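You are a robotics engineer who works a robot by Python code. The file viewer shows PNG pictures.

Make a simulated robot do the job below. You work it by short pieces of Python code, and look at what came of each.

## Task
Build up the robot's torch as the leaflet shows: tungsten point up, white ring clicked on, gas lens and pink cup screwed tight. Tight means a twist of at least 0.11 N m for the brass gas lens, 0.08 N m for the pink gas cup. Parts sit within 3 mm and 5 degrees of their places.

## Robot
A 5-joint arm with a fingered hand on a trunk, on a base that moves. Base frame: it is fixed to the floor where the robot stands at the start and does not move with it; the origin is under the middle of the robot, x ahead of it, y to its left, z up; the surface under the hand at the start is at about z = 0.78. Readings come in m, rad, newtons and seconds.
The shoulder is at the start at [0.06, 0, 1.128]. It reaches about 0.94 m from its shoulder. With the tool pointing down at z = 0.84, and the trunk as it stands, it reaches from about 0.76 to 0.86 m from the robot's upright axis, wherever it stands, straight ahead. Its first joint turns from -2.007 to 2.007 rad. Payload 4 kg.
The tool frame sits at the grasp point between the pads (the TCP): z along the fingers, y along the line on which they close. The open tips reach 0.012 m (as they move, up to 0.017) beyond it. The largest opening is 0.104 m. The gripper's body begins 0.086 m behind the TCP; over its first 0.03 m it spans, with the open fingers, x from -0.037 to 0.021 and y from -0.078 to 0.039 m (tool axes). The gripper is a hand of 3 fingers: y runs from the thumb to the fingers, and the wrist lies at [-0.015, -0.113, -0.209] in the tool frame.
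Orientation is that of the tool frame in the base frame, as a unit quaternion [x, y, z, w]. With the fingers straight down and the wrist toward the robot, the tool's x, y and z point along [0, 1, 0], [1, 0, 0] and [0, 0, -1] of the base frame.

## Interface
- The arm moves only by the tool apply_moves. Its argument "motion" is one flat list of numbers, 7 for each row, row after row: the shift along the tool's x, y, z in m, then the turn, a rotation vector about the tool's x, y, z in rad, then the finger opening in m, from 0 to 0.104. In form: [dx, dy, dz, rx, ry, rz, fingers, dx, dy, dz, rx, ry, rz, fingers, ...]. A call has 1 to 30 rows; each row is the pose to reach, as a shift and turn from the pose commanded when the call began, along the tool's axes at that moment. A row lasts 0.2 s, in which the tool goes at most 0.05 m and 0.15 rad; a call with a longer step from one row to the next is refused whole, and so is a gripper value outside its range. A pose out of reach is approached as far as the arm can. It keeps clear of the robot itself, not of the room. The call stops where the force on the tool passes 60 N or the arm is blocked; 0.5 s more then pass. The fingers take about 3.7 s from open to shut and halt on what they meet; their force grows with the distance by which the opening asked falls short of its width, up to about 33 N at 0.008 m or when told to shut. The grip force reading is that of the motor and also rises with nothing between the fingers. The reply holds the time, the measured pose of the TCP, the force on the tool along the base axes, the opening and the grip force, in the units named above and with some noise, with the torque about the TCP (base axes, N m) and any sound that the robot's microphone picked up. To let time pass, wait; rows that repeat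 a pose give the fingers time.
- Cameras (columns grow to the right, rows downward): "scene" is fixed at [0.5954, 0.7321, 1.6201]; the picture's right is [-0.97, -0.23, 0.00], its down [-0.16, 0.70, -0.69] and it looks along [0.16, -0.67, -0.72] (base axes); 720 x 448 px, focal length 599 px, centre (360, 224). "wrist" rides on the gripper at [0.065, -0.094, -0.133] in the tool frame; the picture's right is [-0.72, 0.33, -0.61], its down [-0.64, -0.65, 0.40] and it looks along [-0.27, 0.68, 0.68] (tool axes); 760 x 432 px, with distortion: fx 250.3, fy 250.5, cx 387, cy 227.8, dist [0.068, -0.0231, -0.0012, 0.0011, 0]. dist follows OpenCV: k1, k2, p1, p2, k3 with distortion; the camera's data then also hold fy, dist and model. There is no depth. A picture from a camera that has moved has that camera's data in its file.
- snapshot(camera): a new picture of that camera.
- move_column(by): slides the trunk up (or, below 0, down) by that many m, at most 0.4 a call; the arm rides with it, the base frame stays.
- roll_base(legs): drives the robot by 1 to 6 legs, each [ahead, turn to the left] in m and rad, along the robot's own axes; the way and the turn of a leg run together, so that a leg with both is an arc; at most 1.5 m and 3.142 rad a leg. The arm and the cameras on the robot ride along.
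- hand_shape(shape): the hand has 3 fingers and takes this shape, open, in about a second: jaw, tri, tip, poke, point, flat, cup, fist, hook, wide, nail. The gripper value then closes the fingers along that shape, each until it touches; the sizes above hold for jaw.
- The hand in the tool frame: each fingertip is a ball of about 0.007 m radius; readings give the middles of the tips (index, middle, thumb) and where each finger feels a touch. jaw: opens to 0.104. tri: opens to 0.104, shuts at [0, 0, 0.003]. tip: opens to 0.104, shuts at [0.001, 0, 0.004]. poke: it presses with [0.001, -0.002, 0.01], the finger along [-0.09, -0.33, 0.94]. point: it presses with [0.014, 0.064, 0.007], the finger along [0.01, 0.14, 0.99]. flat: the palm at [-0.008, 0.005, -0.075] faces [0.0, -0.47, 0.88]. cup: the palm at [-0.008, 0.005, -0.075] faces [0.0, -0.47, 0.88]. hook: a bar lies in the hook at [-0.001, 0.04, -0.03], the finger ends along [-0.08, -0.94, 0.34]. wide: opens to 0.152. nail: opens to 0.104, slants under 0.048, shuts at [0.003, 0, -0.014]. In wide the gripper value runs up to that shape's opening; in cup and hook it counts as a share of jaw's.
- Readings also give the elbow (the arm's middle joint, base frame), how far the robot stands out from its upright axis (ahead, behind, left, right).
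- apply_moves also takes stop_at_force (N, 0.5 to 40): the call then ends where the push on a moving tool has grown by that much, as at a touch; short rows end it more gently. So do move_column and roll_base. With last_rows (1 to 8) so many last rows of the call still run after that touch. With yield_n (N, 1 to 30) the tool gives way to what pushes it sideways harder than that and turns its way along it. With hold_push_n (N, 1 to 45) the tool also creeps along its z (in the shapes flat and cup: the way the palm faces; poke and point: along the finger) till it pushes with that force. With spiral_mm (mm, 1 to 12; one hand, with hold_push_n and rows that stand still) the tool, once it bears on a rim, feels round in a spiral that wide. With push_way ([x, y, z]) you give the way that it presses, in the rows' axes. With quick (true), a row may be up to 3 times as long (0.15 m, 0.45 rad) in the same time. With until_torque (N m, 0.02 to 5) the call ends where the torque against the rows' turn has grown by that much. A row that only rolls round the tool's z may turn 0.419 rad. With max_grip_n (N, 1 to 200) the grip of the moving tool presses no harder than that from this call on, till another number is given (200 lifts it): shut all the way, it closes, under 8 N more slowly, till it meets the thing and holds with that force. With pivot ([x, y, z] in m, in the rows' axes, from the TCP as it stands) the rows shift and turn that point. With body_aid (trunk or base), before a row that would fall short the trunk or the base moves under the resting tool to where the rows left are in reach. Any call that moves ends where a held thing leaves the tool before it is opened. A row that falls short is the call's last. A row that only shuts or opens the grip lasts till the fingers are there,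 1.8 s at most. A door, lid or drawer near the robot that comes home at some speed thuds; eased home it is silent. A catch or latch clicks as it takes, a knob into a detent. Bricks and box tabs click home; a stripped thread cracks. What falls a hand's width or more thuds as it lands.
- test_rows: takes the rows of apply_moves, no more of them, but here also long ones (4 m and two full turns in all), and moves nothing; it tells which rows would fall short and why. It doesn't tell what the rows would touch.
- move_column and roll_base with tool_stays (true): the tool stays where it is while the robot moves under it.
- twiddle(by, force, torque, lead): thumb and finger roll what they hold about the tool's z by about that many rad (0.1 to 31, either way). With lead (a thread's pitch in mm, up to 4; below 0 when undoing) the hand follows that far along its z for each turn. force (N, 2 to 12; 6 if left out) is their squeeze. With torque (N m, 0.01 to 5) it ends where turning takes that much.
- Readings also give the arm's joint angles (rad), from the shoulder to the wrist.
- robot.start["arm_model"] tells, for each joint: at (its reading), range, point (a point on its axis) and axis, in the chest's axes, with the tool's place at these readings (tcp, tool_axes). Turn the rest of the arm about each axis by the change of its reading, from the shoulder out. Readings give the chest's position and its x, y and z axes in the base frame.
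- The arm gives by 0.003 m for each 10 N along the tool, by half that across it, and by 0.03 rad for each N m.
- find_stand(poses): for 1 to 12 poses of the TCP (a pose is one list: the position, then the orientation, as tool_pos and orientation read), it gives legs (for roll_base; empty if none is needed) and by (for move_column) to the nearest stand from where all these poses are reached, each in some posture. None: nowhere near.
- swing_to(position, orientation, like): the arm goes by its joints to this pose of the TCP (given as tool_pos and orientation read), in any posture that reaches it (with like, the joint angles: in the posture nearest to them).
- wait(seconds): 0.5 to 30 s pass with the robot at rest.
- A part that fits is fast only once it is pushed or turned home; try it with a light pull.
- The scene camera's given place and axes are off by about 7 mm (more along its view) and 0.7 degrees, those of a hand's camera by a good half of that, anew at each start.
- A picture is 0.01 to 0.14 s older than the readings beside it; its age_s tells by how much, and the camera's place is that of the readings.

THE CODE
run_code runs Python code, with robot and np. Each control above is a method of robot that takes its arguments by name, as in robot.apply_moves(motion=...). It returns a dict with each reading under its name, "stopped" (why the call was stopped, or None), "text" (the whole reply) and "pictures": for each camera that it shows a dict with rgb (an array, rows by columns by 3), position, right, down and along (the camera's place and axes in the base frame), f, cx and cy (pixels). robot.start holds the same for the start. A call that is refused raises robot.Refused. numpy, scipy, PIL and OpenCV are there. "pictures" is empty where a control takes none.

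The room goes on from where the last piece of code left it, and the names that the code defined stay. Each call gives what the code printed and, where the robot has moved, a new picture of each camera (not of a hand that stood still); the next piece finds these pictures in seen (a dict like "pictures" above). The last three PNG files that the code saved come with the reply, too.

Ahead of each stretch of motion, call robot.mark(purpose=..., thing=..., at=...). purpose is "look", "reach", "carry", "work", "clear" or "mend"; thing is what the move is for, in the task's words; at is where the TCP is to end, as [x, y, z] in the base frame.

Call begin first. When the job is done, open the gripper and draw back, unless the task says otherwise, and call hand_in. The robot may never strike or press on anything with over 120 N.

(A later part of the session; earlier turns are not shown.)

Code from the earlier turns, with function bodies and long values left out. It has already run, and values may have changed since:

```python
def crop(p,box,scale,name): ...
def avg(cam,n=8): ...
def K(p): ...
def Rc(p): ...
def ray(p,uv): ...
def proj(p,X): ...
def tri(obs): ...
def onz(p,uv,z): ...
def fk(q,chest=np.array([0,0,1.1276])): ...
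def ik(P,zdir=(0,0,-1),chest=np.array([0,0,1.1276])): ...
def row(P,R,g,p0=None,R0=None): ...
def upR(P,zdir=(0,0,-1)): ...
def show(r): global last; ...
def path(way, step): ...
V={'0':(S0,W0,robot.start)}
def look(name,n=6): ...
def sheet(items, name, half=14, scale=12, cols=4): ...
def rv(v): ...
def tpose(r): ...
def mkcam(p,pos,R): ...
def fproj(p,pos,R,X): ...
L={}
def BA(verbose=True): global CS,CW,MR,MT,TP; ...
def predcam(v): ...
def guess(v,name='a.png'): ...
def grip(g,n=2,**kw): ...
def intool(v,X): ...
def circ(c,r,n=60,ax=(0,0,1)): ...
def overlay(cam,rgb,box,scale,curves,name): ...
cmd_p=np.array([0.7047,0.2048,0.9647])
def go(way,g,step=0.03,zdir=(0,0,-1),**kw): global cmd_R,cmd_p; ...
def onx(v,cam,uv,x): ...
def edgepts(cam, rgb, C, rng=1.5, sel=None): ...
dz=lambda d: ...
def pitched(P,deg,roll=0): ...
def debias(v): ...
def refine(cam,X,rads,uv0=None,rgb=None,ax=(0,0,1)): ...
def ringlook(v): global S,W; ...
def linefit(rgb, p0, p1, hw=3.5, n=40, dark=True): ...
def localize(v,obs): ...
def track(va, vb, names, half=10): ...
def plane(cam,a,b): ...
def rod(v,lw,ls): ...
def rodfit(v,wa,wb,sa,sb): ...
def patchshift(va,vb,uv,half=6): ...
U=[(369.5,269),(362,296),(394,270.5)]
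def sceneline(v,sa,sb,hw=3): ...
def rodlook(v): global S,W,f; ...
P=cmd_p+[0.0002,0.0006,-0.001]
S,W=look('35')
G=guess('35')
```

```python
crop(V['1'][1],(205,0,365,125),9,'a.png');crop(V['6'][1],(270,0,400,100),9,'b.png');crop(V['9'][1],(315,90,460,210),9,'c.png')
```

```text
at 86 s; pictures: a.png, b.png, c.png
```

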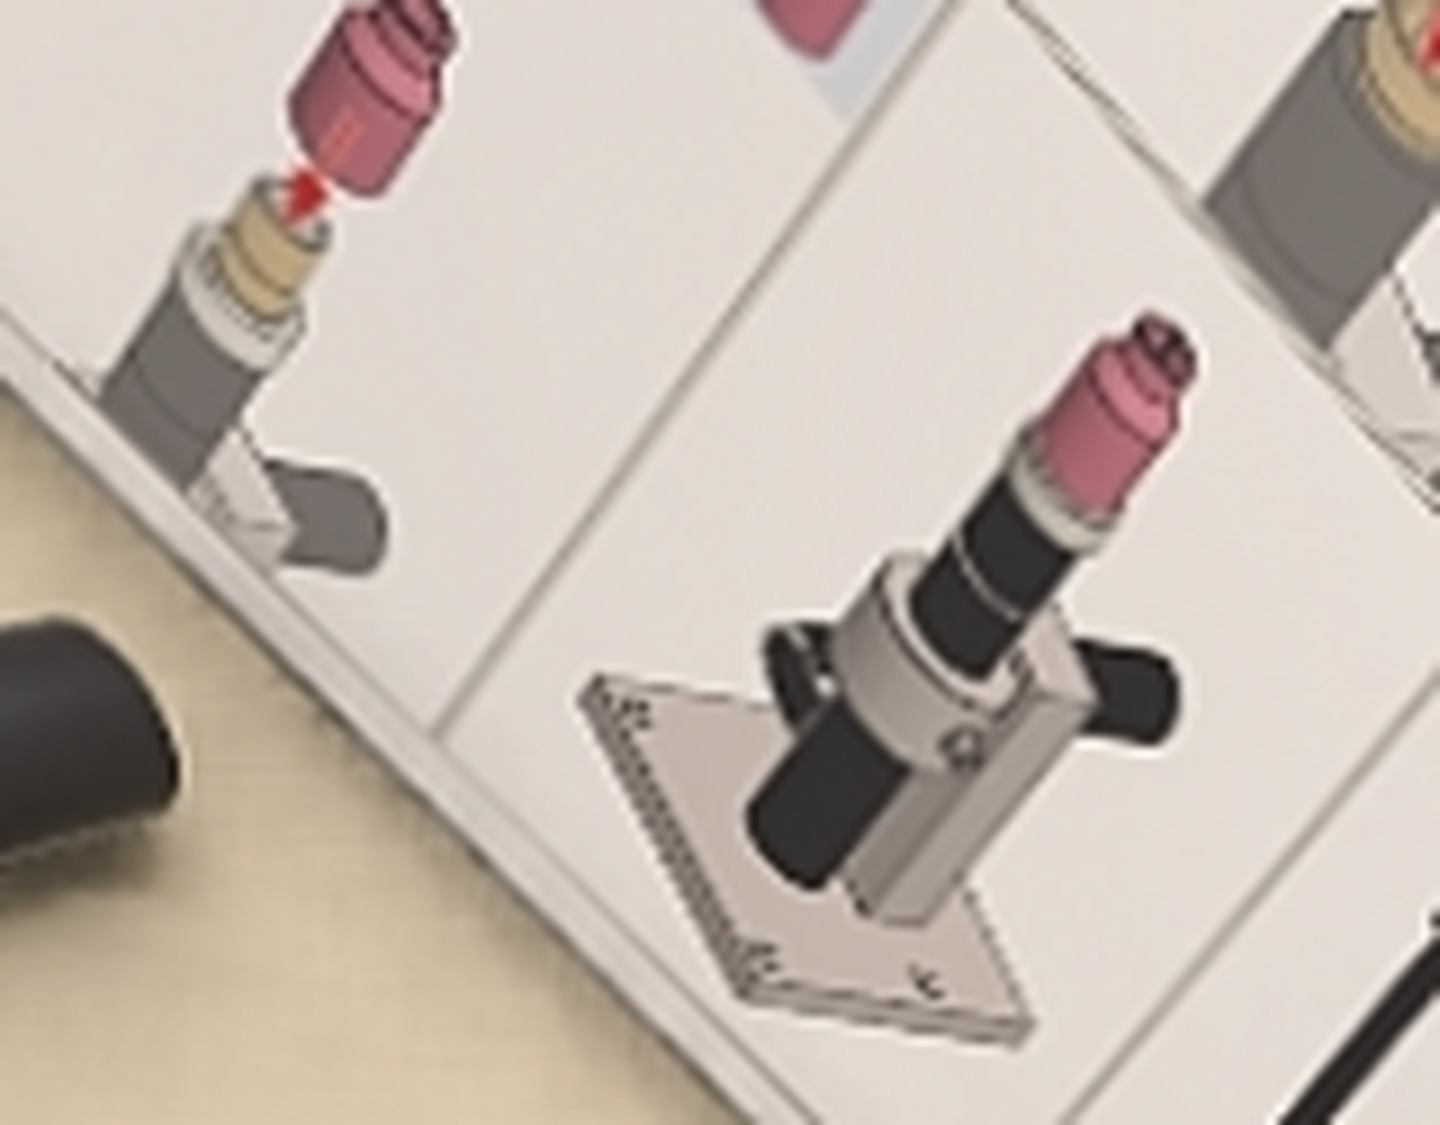

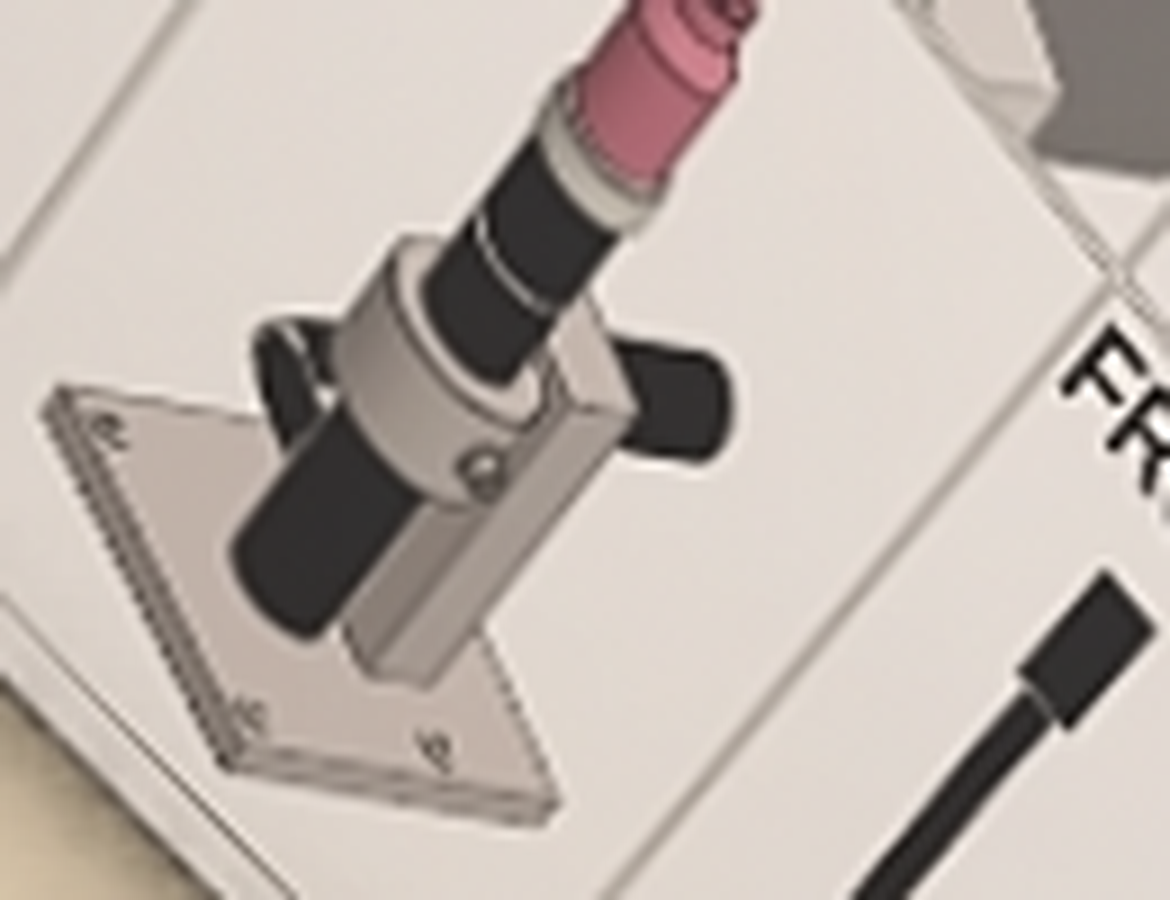

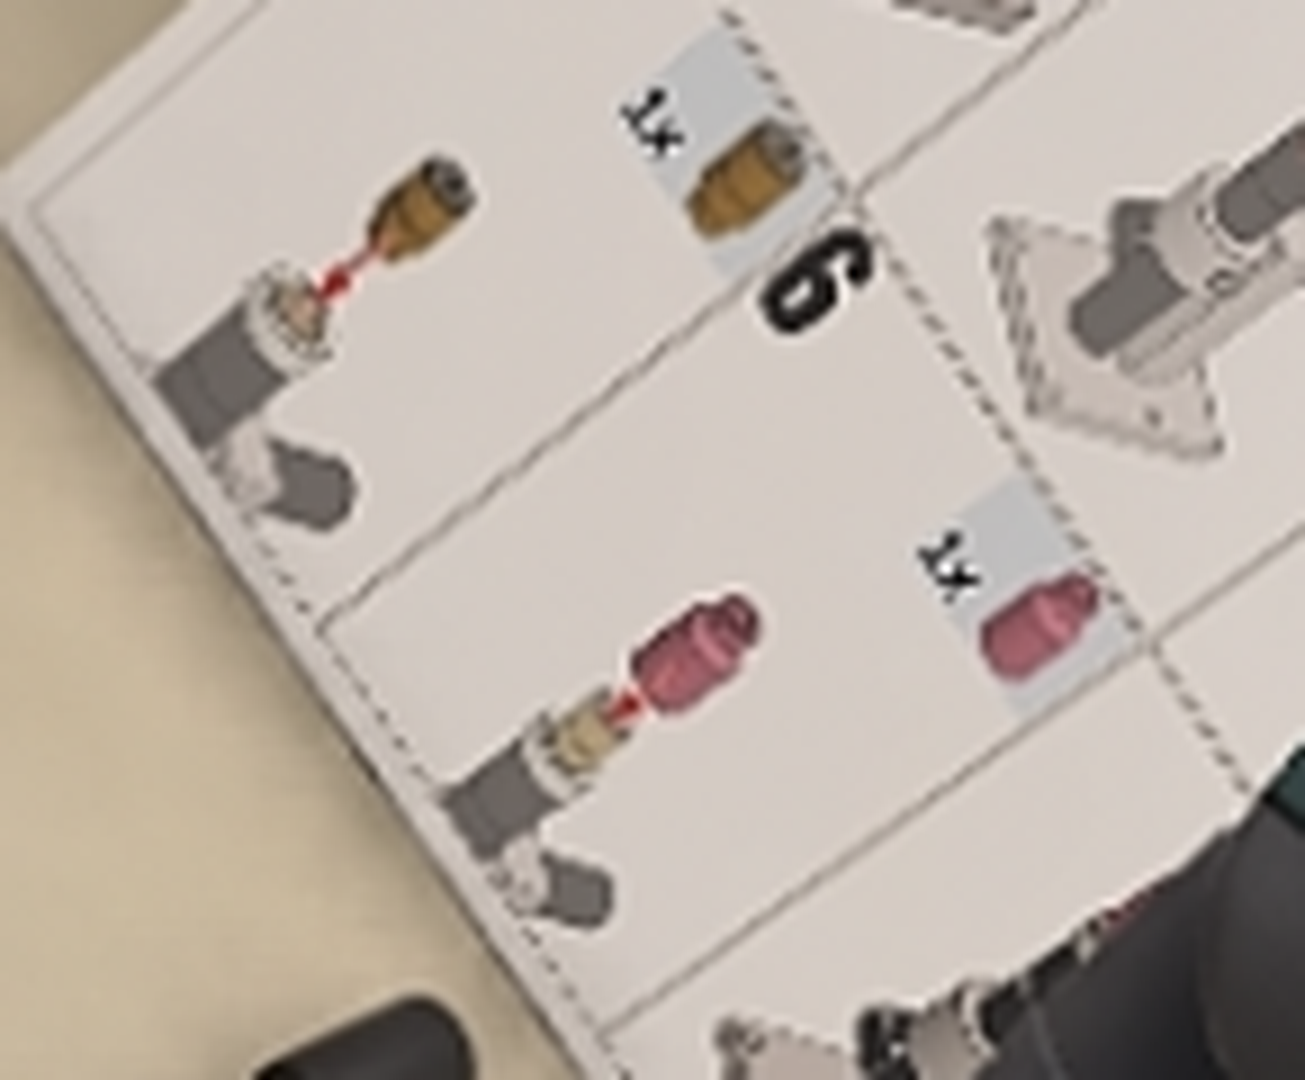

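```python
c=predcam('35');tu=refine(c,L['torch'],[0.008,0.0105],(323.8,302.4))
localize('35',dict(pA=(224.6,321.3),pB=(263.1,375.4),screw2=(373.3,367.0),torch=tu))
WT,e=tri([(CW['35'],(357.0,286.2)),(CS,(372.75,244.3))]);print('point',WT,e,WT-L['torch'])
print('collet',tri([(CW['35'],(328.5,299.6)),(CS,(372.4,267.4))])[0]-L['torch'])
def toolcam(v,cam): return mkcam(cam,intool(v,cam['position']),TP[v][1].T@Rc(cam))
print('middle DIP cap',tri([(toolcam('21',CS),(385.4,136.3)),(toolcam('1',CS),(373.75,175)),(toolcam('10',CS),(370,231.6))]))
Ln=L['lens']
robot.mark(purpose='reach',thing='brass gas lens',at=[float(Ln[0]),float(Ln[1]),0.826])
r=go([[0.69,0.09,1.02],[0.6755,-0.0345,0.90],[0.6755,-0.0345,0.846]],0.032,step=0.028)
r=robot.wait(seconds=0.5);show(r)
S,W=look('36')
G=guess('36');print(G)
crop(W,(300,230,440,345),9,'b.png')
```

```text
pose 35 [0.7034 0.2036 1.0344] corr [-0.0003 -0.0018 -0.0007  0.0005 -0.0022  0.0006] res [ 0.125  -0.0007 -0.1707 -0.0535  0.0792 -0.1085 -0.0088  0.1664]
point [0.7025 0.2055 1.0098] [np.float64(0.00030888218725981834), np.float64(0.0003088821872598121)] [-0.0003  0.0004  0.0573]
collet [0.0001 0.0005 0.0086]
middle DIP cap (array([-0.0011,  0.003 , -0.0338]), [np.float64(0.0006229639980627175), np.float64(0.000979926650212846), np.float64(0.00038985159246631524)])
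time_s: 89.8 | tool_pos: [0.6751, -0.0355, 0.8466] | wrist_force: [0.5, 0.1, 0.4] | ft_torque: [0.03, 0.0, -0.01] | finger_gap: 0.0315 | grip_force: 0.0 | shape: tip | fingertips: [[0.0002, 0.0229, 0.0037], [-0.0092, -0.0037, -0.0473], [-0.0004, -0.0244, 0.0025]] | joint angles: [0.08, 0.827, 0.0, 1.728, 0.0, -0.056, 0.002] | joints allow a turn about the tool's z of: [0.0, 0.0] | chest position: [-0.0001, 0.0003, 1.1291]
   z axis [-0.0014  0.0015 -1.    ] yaw -4.78 cmd [ 0.6755 -0.0345  0.846 ] stopped None
time_s: 90.3 | tool_pos: [0.6751, -0.0355, 0.8468] | wrist_force: [-0.4, 0.6, -0.9] | mean force: [-0.07, 0.12, 0.25] | ft_torque: [0.03, -0.01, 0.01] | finger_gap: 0.0315 | grip_force: 0.0 | shape: tip | fingertips: [[0.0002, 0.0229, 0.0037], [-0.0092, -0.0037, -0.0473], [-0.0004, -0.0244, 0.0025]] | joint angles: [0.08, 0.826, 0.0, 1.728, 0.0, -0.058, 0.002] | chest position: [-0.0, 0.0003, 1.129]
   z axis [-0.0014  0.0015 -1.    ] yaw -4.78 cmd [ 0.6755 -0.0345  0.846 ] stopped None
{'collet': array([346.6637, 169.5049]), 'cup': array([305.0994, 198.071 ]), 'lens': array([360.6414, 285.7964]), 'pA': array([23.0087, 72.8064]), 'pB': array([ 25.8898, 123.7978]), 'pC': array([146.6594,  83.7805]), 'ring': array([401.783 , 321.1817]), 'screw1': array([200.8368, 259.7801]), 'screw2': array([311.222 , 159.0358]), 'whold': array([445.2534, 256.9298]), 'wtip': array([563.8174, 208.1578]), 'col2': array([350.2003, 173.3776]), 'ring2': array([386.3738, 251.6647]), 'ring3': array([381.6962, 232.3554])}
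at 90 s; pictures: scene, wrist, a.png, b.png
```

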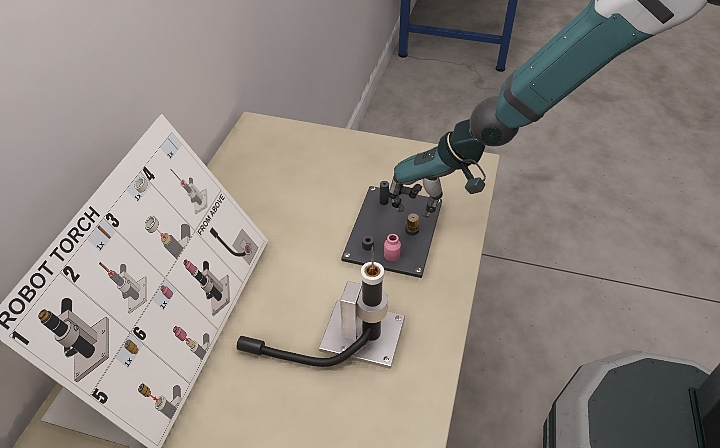

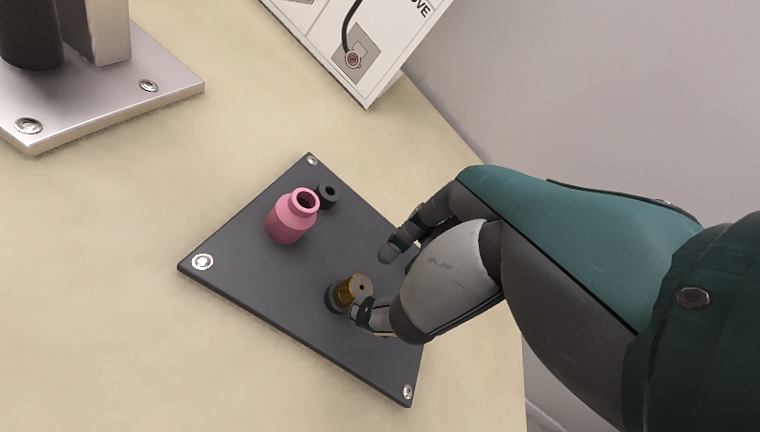

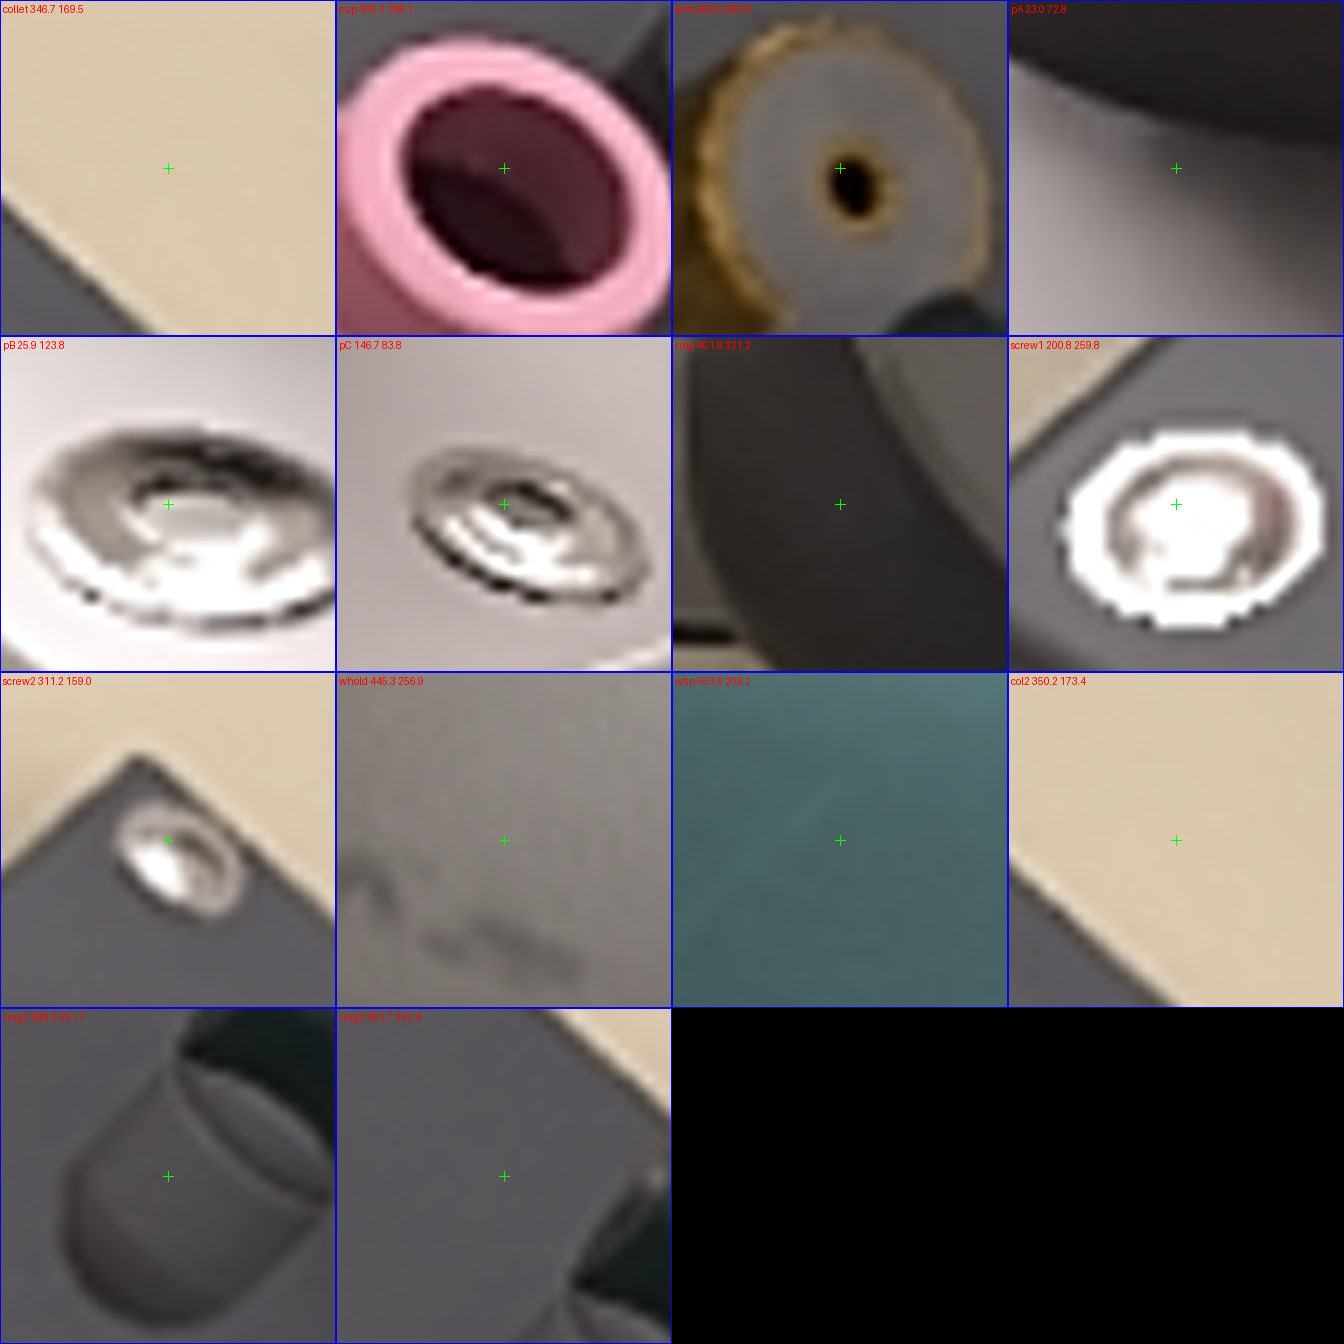

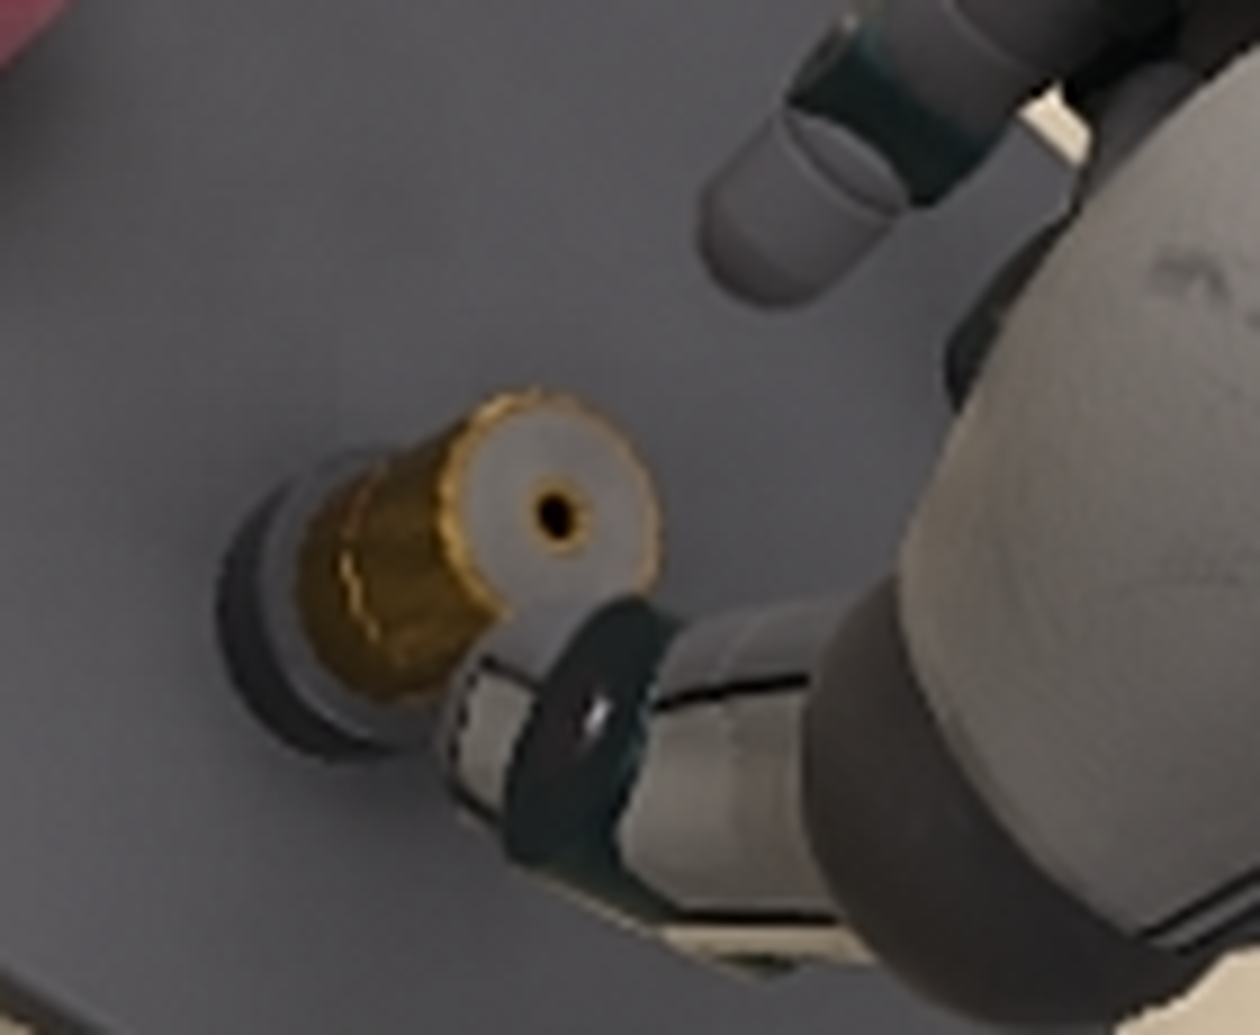

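```python
p,R=localize('36',dict(lens=(361.8,287.4),cup=(306.2,199.9),screw1=(202.3,261.8),screw2=(312.2,160.6),pC=(148.7,85.3)))
d=Ln-R@[0.0006,-0.0005,-0.002]-p;print(d)
r=go(cmd_p+d,0.032,step=0.006)
S,W=look('37')
localize('37',track('36','37',['lens','screw2','screw1','cup'],10))
x=intool('37',Ln);print('lens in tool',x)
if abs(x[0]-0.0006)<0.0008 and abs(x[1]+0.0005)<0.0015:
    r=grip(0.0,n=2,max_grip_n=5)
    S,W=look('38')
crop(W,(300,230,440,345),9,'b.png');crop(S,(380,180,450,245),14,'c.png')
```

```text
pose 36 [ 0.6757 -0.0342  0.8469] corr [ 0.0006  0.0013  0.0001 -0.0003 -0.0001  0.0018] res [-0.1117  0.135   0.2412 -0.001   0.0085 -0.2714  0.0707 -0.1907 -0.2161  0.2676]
[-0.0018  0.0003 -0.021 ]
time_s: 91.6 | tool_pos: [0.6726, -0.035, 0.8269] | wrist_force: [-0.2, 0.4, -0.5] | ft_torque: [0.01, -0.06, 0.01] | finger_gap: 0.0315 | grip_force: 0.0 | shape: tip | fingertips: [[0.0002, 0.0229, 0.0037], [-0.0092, -0.0037, -0.0473], [-0.0004, -0.0244, 0.0025]] | joint angles: [0.08, 0.869, 0.0, 1.721, 0.0, -0.094, 0.002] | joints allow a turn about the tool's z of: [0.0, 0.0] | chest position: [-0.0, 0.0003, 1.129]
   z axis [-0.0014  0.0015 -1.    ] yaw -4.78 cmd [ 0.6737 -0.0342  0.825 ] stopped None
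pose 37 [ 0.6739 -0.0342  0.8269] corr [ 0.0013  0.0008 -0.     -0.0018  0.001   0.0008] res [ 0.0366 -0.3698  0.1104  0.1019 -0.0937  0.1252 -0.0092  0.0245]
lens in tool [ 0.001  -0.0004 -0.001 ]
time_s: 93.1 | tool_pos: [0.6729, -0.0351, 0.827] | wrist_force: [0.2, 0.5, -0.4] | mean force: [0.33, -0.19, 0.08] | ft_torque: [0.0, -0.01, -0.02] | finger_gap: 0.0163 | grip_force: 5.0 | shape: tip | fingertips: [[-0.0003, 0.0138, 0.0039], [-0.0077, -0.0021, -0.0529], [-0.0003, -0.0175, 0.003]] | touch: [[0.0019, 0.0085, 0.0039], -, [-0.0004, -0.0119, 0.003]] | joint angles: [0.08, 0.869, 0.0, 1.721, 0.0, -0.094, 0.002] | joints allow a turn about the tool's z of: [0.0, 0.0] | chest position: [-0.0, 0.0003, 1.129]
   z axis [-0.0014  0.0015 -1.    ] yaw -4.78 cmd [ 0.6737 -0.0342  0.825 ] stopped None
at 93 s; pictures: scene, wrist, b.png, c.png
```

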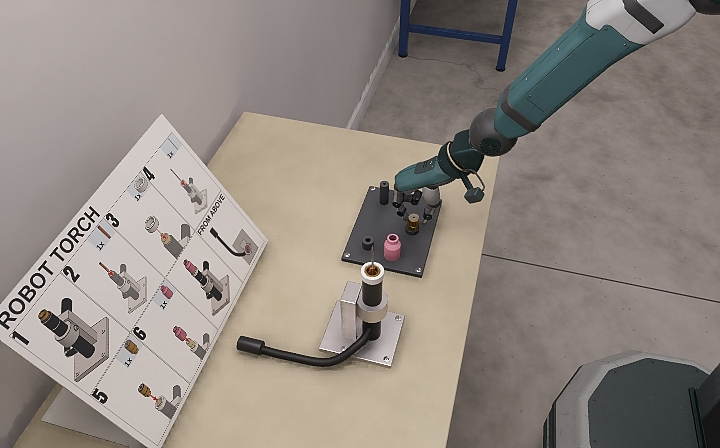

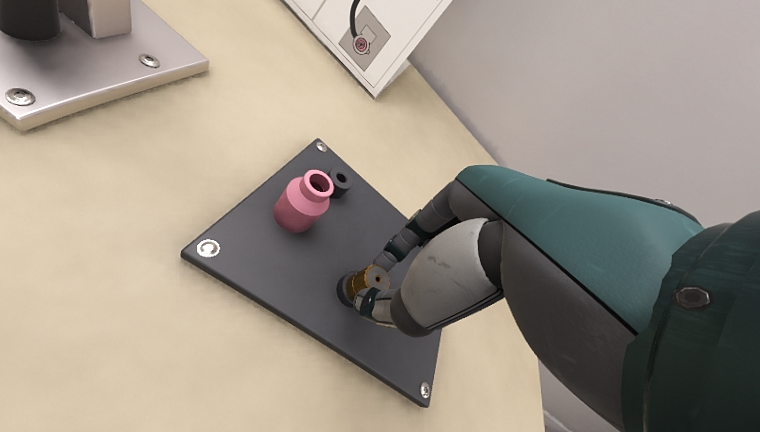

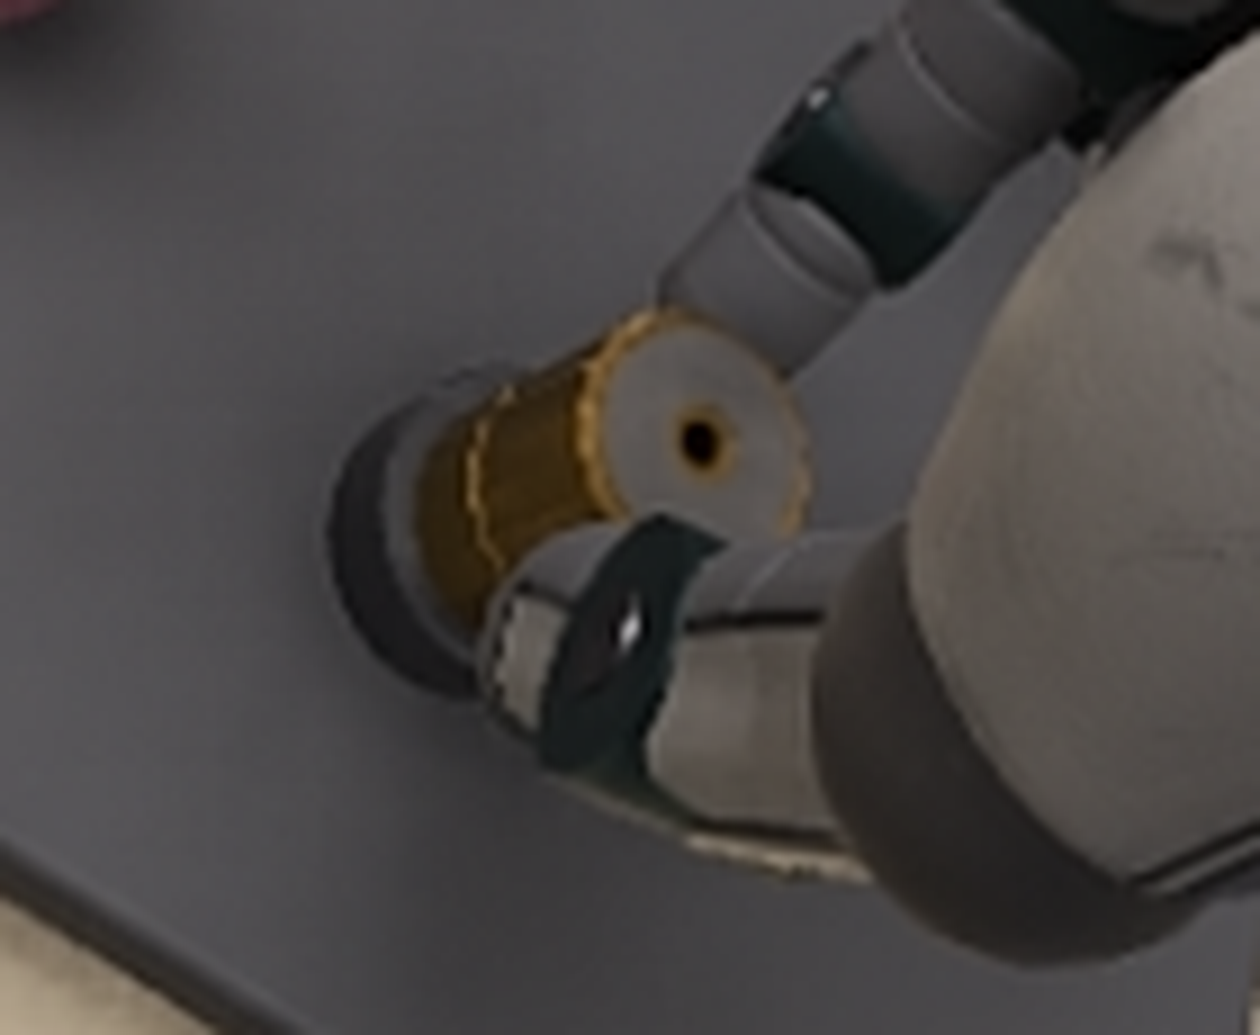

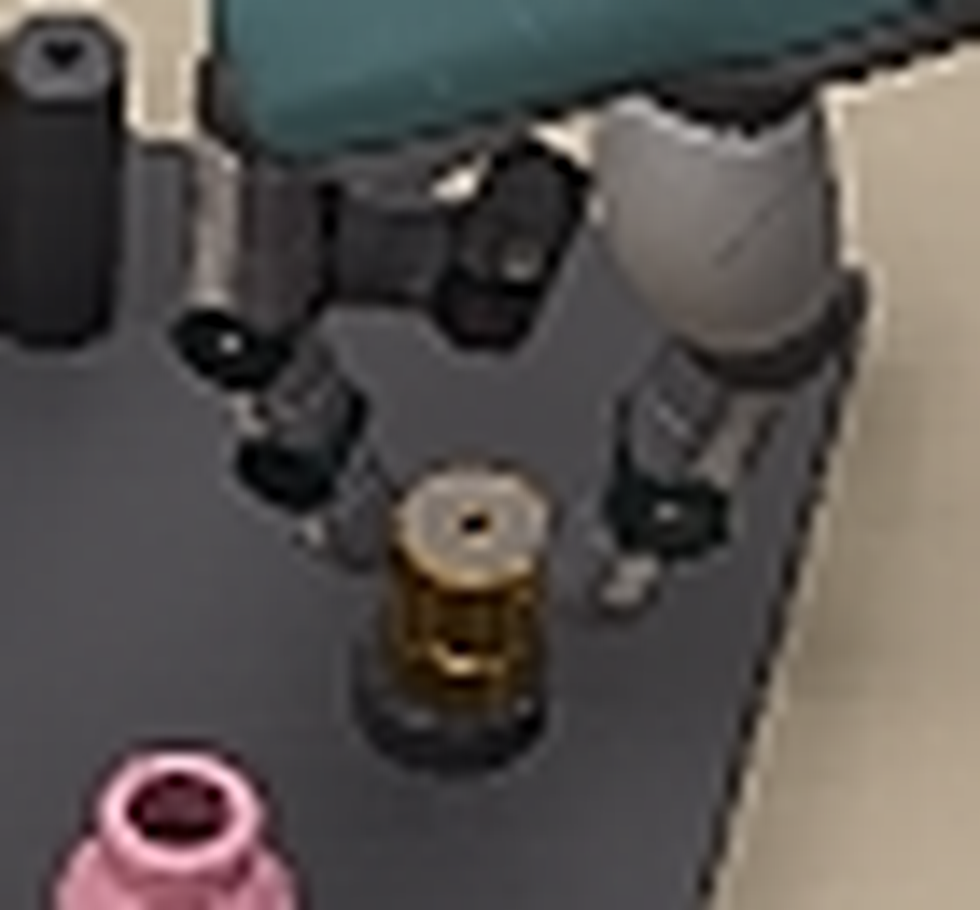

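```python
robot.mark(purpose='carry',thing='brass gas lens',at=[0.704,0.205,0.983])
r=go([cmd_p+[0.0008,0,0.002],cmd_p+[0.0008,0,0.03]],0.0,step=0.007)
S,W=look('39');print(patchshift('38','39',[(377.8,279.1)]))
if r['grip_force']>3 and np.abs(patchshift('38','39',[(377.8,279.1)])).max()<2:
    r=go([[0.680,0.02,1.06],[0.7045,0.2050,1.075],[0.7045,0.2050,1.050]],0.0,step=0.025)
    r=robot.wait(seconds=0.5);show(r)
    S,W=look('40')
    localize('40',track('35','40',['pA','pB','screw2','torch'],12))
    crop(S,(345,205,405,290),14,'c.png')
crop(W,(290,245,420,335),10,'b.png')
```

```text
time_s: 94.6 | tool_pos: [0.6733, -0.0337, 0.8555] | wrist_force: [-0.2, 0.0, -1.9] | ft_torque: [0.01, 0.03, -0.02] | finger_gap: 0.0159 | grip_force: 5.2 | shape: tip | fingertips: [[-0.0003, 0.0138, 0.0039], [-0.0087, -0.0031, -0.0568], [-0.0003, -0.0175, 0.003]] | touch: [[0.0007, 0.0086, 0.0033], -, [-0.0013, -0.0116, 0.0026]] | joint angles: [0.08, 0.803, 0.0, 1.742, 0.0, -0.047, 0.002] | joints allow a turn about the tool's z of: [0.0, 0.0] | chest position: [-0.0, 0.0003, 1.129]
   z axis [-0.0014  0.0015 -1.    ] yaw -4.78 cmd [ 0.6745 -0.0342  0.855 ] stopped None
[-0.0429  0.4311]
time_s: 99.3 | tool_pos: [0.7035, 0.2065, 1.0505] | wrist_force: [0.2, 0.1, -0.5] | ft_torque: [0.01, 0.0, 0.0] | finger_gap: 0.0157 | grip_force: 5.1 | shape: tip | fingertips: [[-0.0003, 0.0138, 0.0039], [-0.0087, -0.0031, -0.0568], [-0.0003, -0.0175, 0.003]] | touch: [[0.0005, 0.009, 0.0044], -, [-0.0001, -0.0115, 0.0036]] | joint angles: [-0.286, 0.618, 0.0, 1.41, 0.0, 0.468, 0.0] | joints allow a turn about the tool's z of: [0.0, 0.0] | chest position: [-0.0001, 0.0003, 1.129]
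   z axis [ 0.  0. -1.] yaw 16.42 cmd [0.7045 0.205  1.05  ] stopped None
time_s: 99.8 | tool_pos: [0.7035, 0.2066, 1.0502] | wrist_force: [-0.3, -0.7, -1.3] | mean force: [0.09, -0.33, -0.69] | ft_torque: [-0.01, -0.03, -0.02] | finger_gap: 0.0157 | grip_force: 4.8 | shape: tip | fingertips: [[-0.0003, 0.0138, 0.0039], [-0.0087, -0.0031, -0.0568], [-0.0003, -0.0175, 0.003]] | touch: [[0.0005, 0.0092, 0.0042], -, [-0.0006, -0.0106, 0.0029]] | joint angles: [-0.286, 0.618, 0.0, 1.412, 0.0, 0.466, 0.0] | chest position: [0.0001, 0.0004, 1.129]
   z axis [ 0.  0. -1.] yaw 16.42 cmd [0.7045 0.205  1.05  ] stopped None
pose 40 [0.7031 0.2055 1.0496] corr [-0.0004 -0.0011 -0.0006 -0.0016  0.0001 -0.0014] res [ 0.1082 -0.1107  0.0761  0.1643 -0.1067  0.0536 -0.0781 -0.0206]
at 100 s; pictures: scene, wrist, c.png, b.png
```

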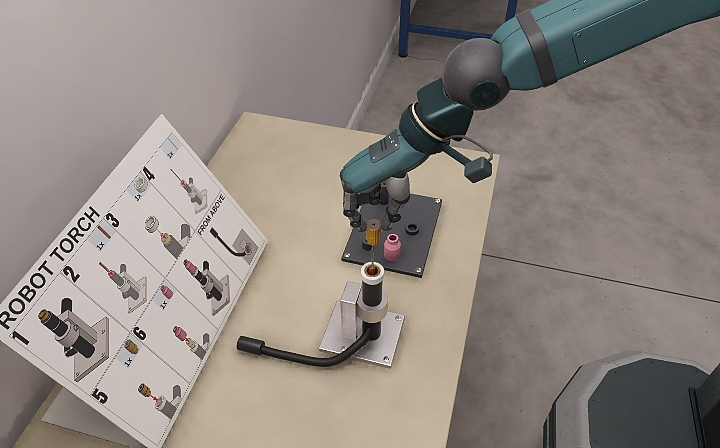

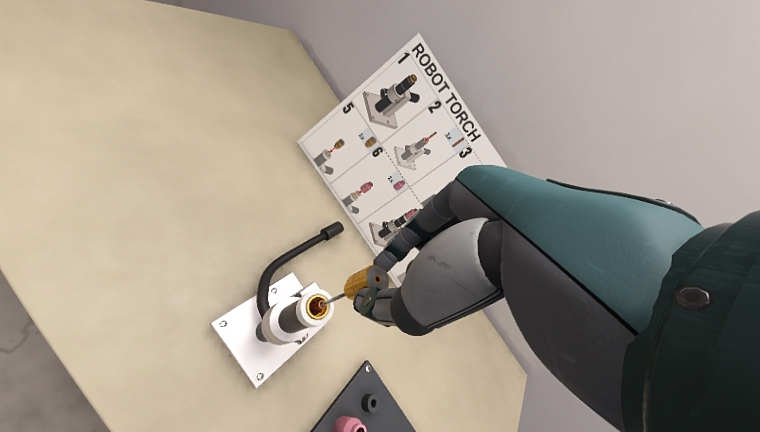

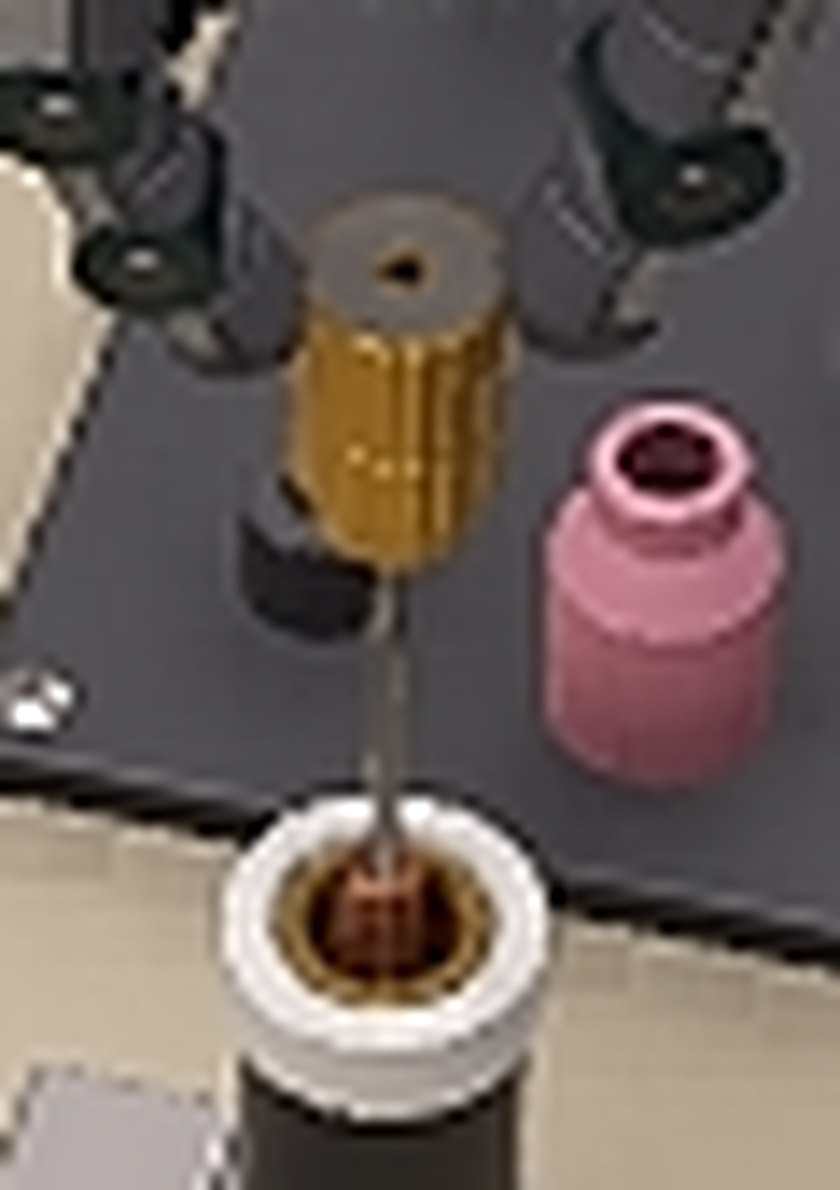

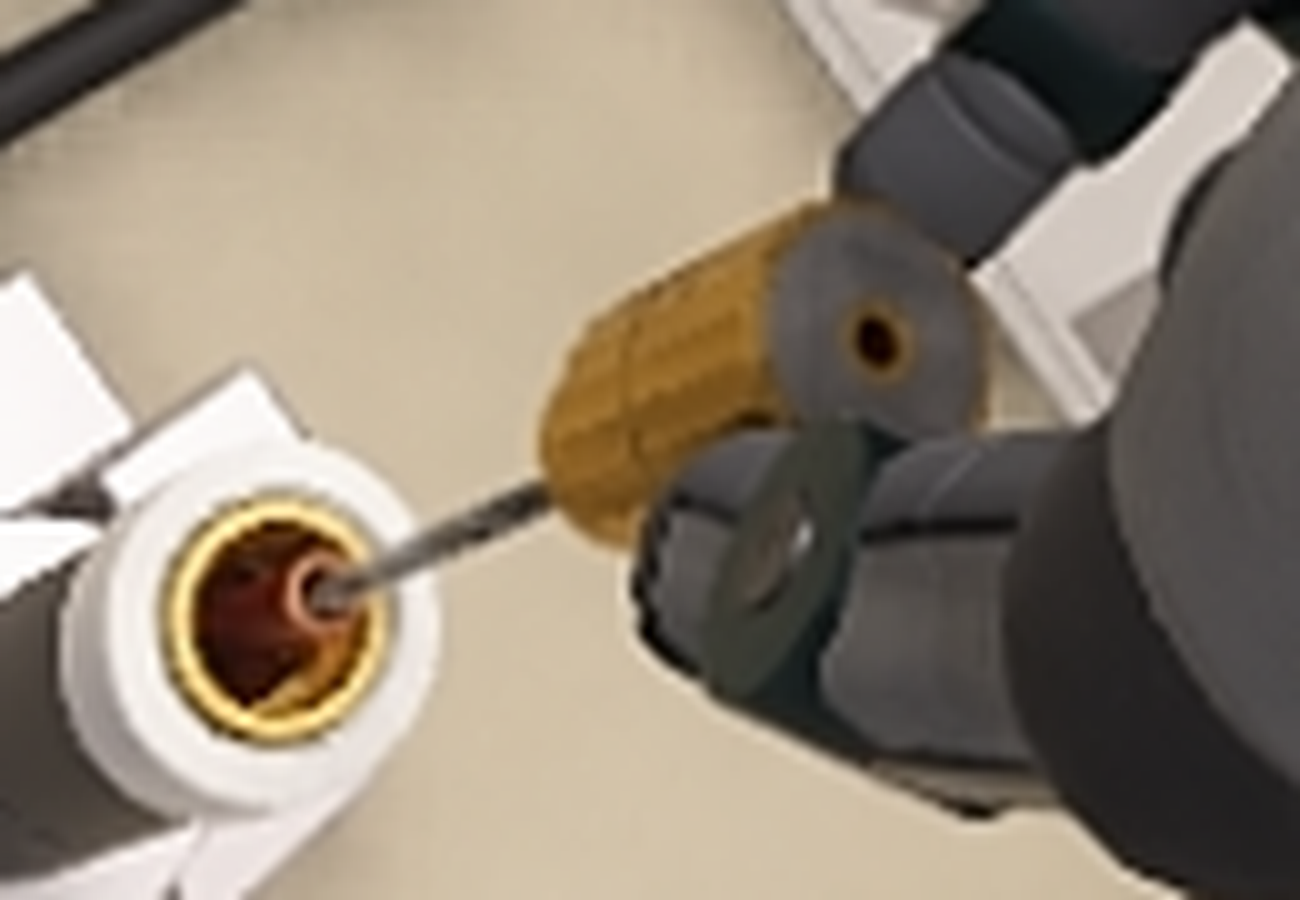

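```python
X,e=tri([(CW['40'],(377.7,279.2)),(CS,(373.75,224.2))]);print(X,e,X-WT,intool('40',X))
B,e=tri([(CW['40'],(351.7,290.6)),(CS,(372.9,241.7))]);print(B,e,B-WT,intool('40',B))
ax=(X-B)/np.linalg.norm(X-B)
cv=[circ(X,0.0105,ax=ax),circ(X-0.025*ax,0.0105,ax=ax),circ(B,0.0078,ax=ax),circ(WT,0.0004)]
overlay(CW['40'],W['rgb'],(325,255,400,312),16,cv,'b.png');overlay(CS,S['rgb'],(355,212,392,255),24,cv,'c.png')
```

```text
[0.7015 0.206  1.0503] [np.float64(0.0001409312856416898), np.float64(0.0001409312856415365)] [-0.001   0.0004  0.0405] [ 0.0009 -0.0014 -0.0008]
[0.7022 0.206  1.0157] [np.float64(0.00031096804253391195), np.float64(0.0003109680425338735)] [-0.0003  0.0005  0.0059] [ 0.0008 -0.0006  0.0338]
at 100 s; pictures: b.png, c.png
```

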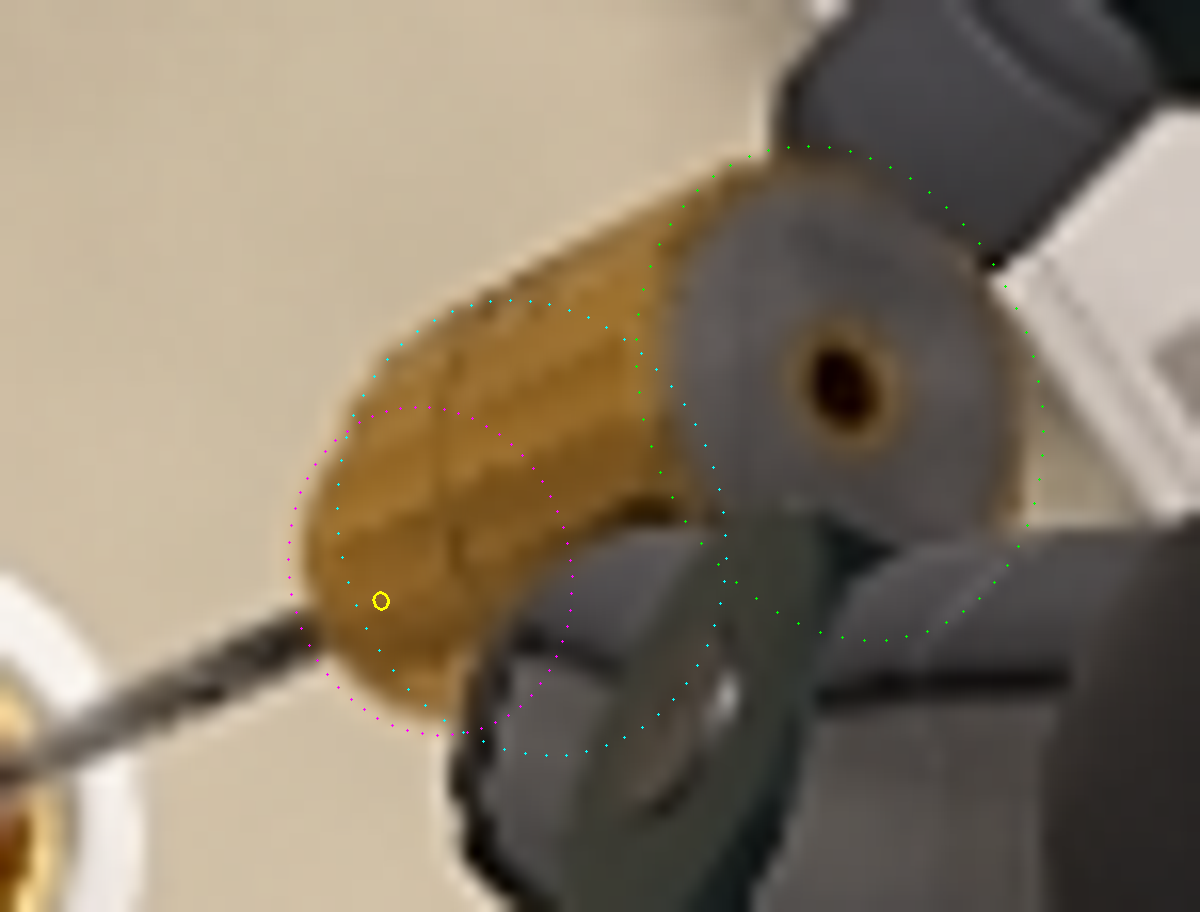

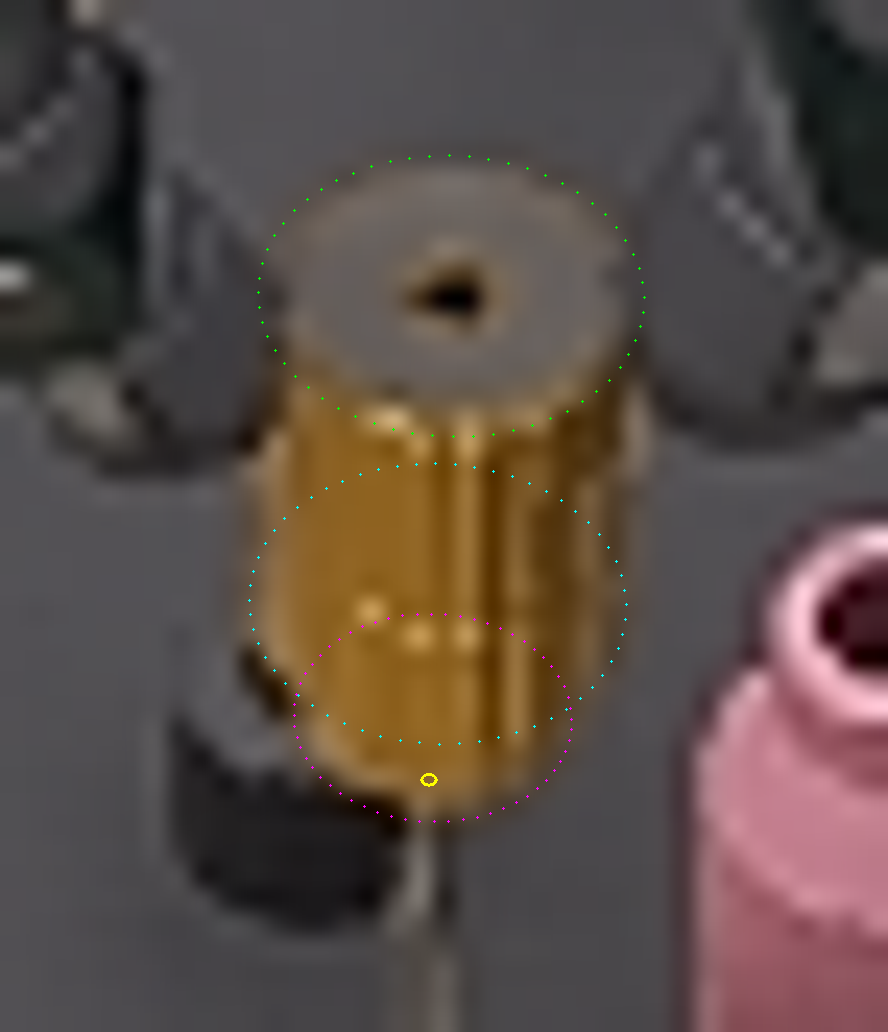

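```python
P=cmd_p+[0.0006,-0.0006,-0.005]
r=go([P,[P[0],P[1],0.992]],0.0,step=0.003,stop_at_force=2)
S,W=look('41')
localize('41',track('10','41',['pA','pB','screw2'],10))
crop(S,(345,215,405,295),14,'c.png');crop(W,(300,240,420,335),10,'b.png');print(patchshift('40','41',[(377.8,279.1)],12))
```

```text
time_s: 105.1 | tool_pos: [0.705, 0.2044, 0.9921] | wrist_force: [0.1, 0.2, -0.3] | ft_torque: [-0.02, 0.0, -0.01] | finger_gap: 0.0157 | grip_force: 4.7 | shape: tip | fingertips: [[-0.0003, 0.0138, 0.0039], [-0.0087, -0.0031, -0.0568], [-0.0003, -0.0175, 0.003]] | touch: [[0.0008, 0.0097, 0.0034], -, [0.0001, -0.0106, 0.0034]] | joint angles: [-0.284, 0.695, 0.0, 1.459, 0.0, 0.344, -0.002] | joints allow a turn about the tool's z of: [0.0, 0.0] | chest position: [-0.0, 0.0005, 1.129]
   z axis [ 0.  0. -1.] yaw 16.35 cmd [0.7051 0.2044 0.992 ] stopped None
pose 41 [0.7047 0.2041 0.9916] corr [-0.0003 -0.0003 -0.0005 -0.0001  0.0002 -0.0005] res [ 0.044   0.0759 -0.0576 -0.0823 -0.003   0.0407]
[ 0.0179 -0.1086]
at 105 s; pictures: scene, wrist, c.png, b.png
```

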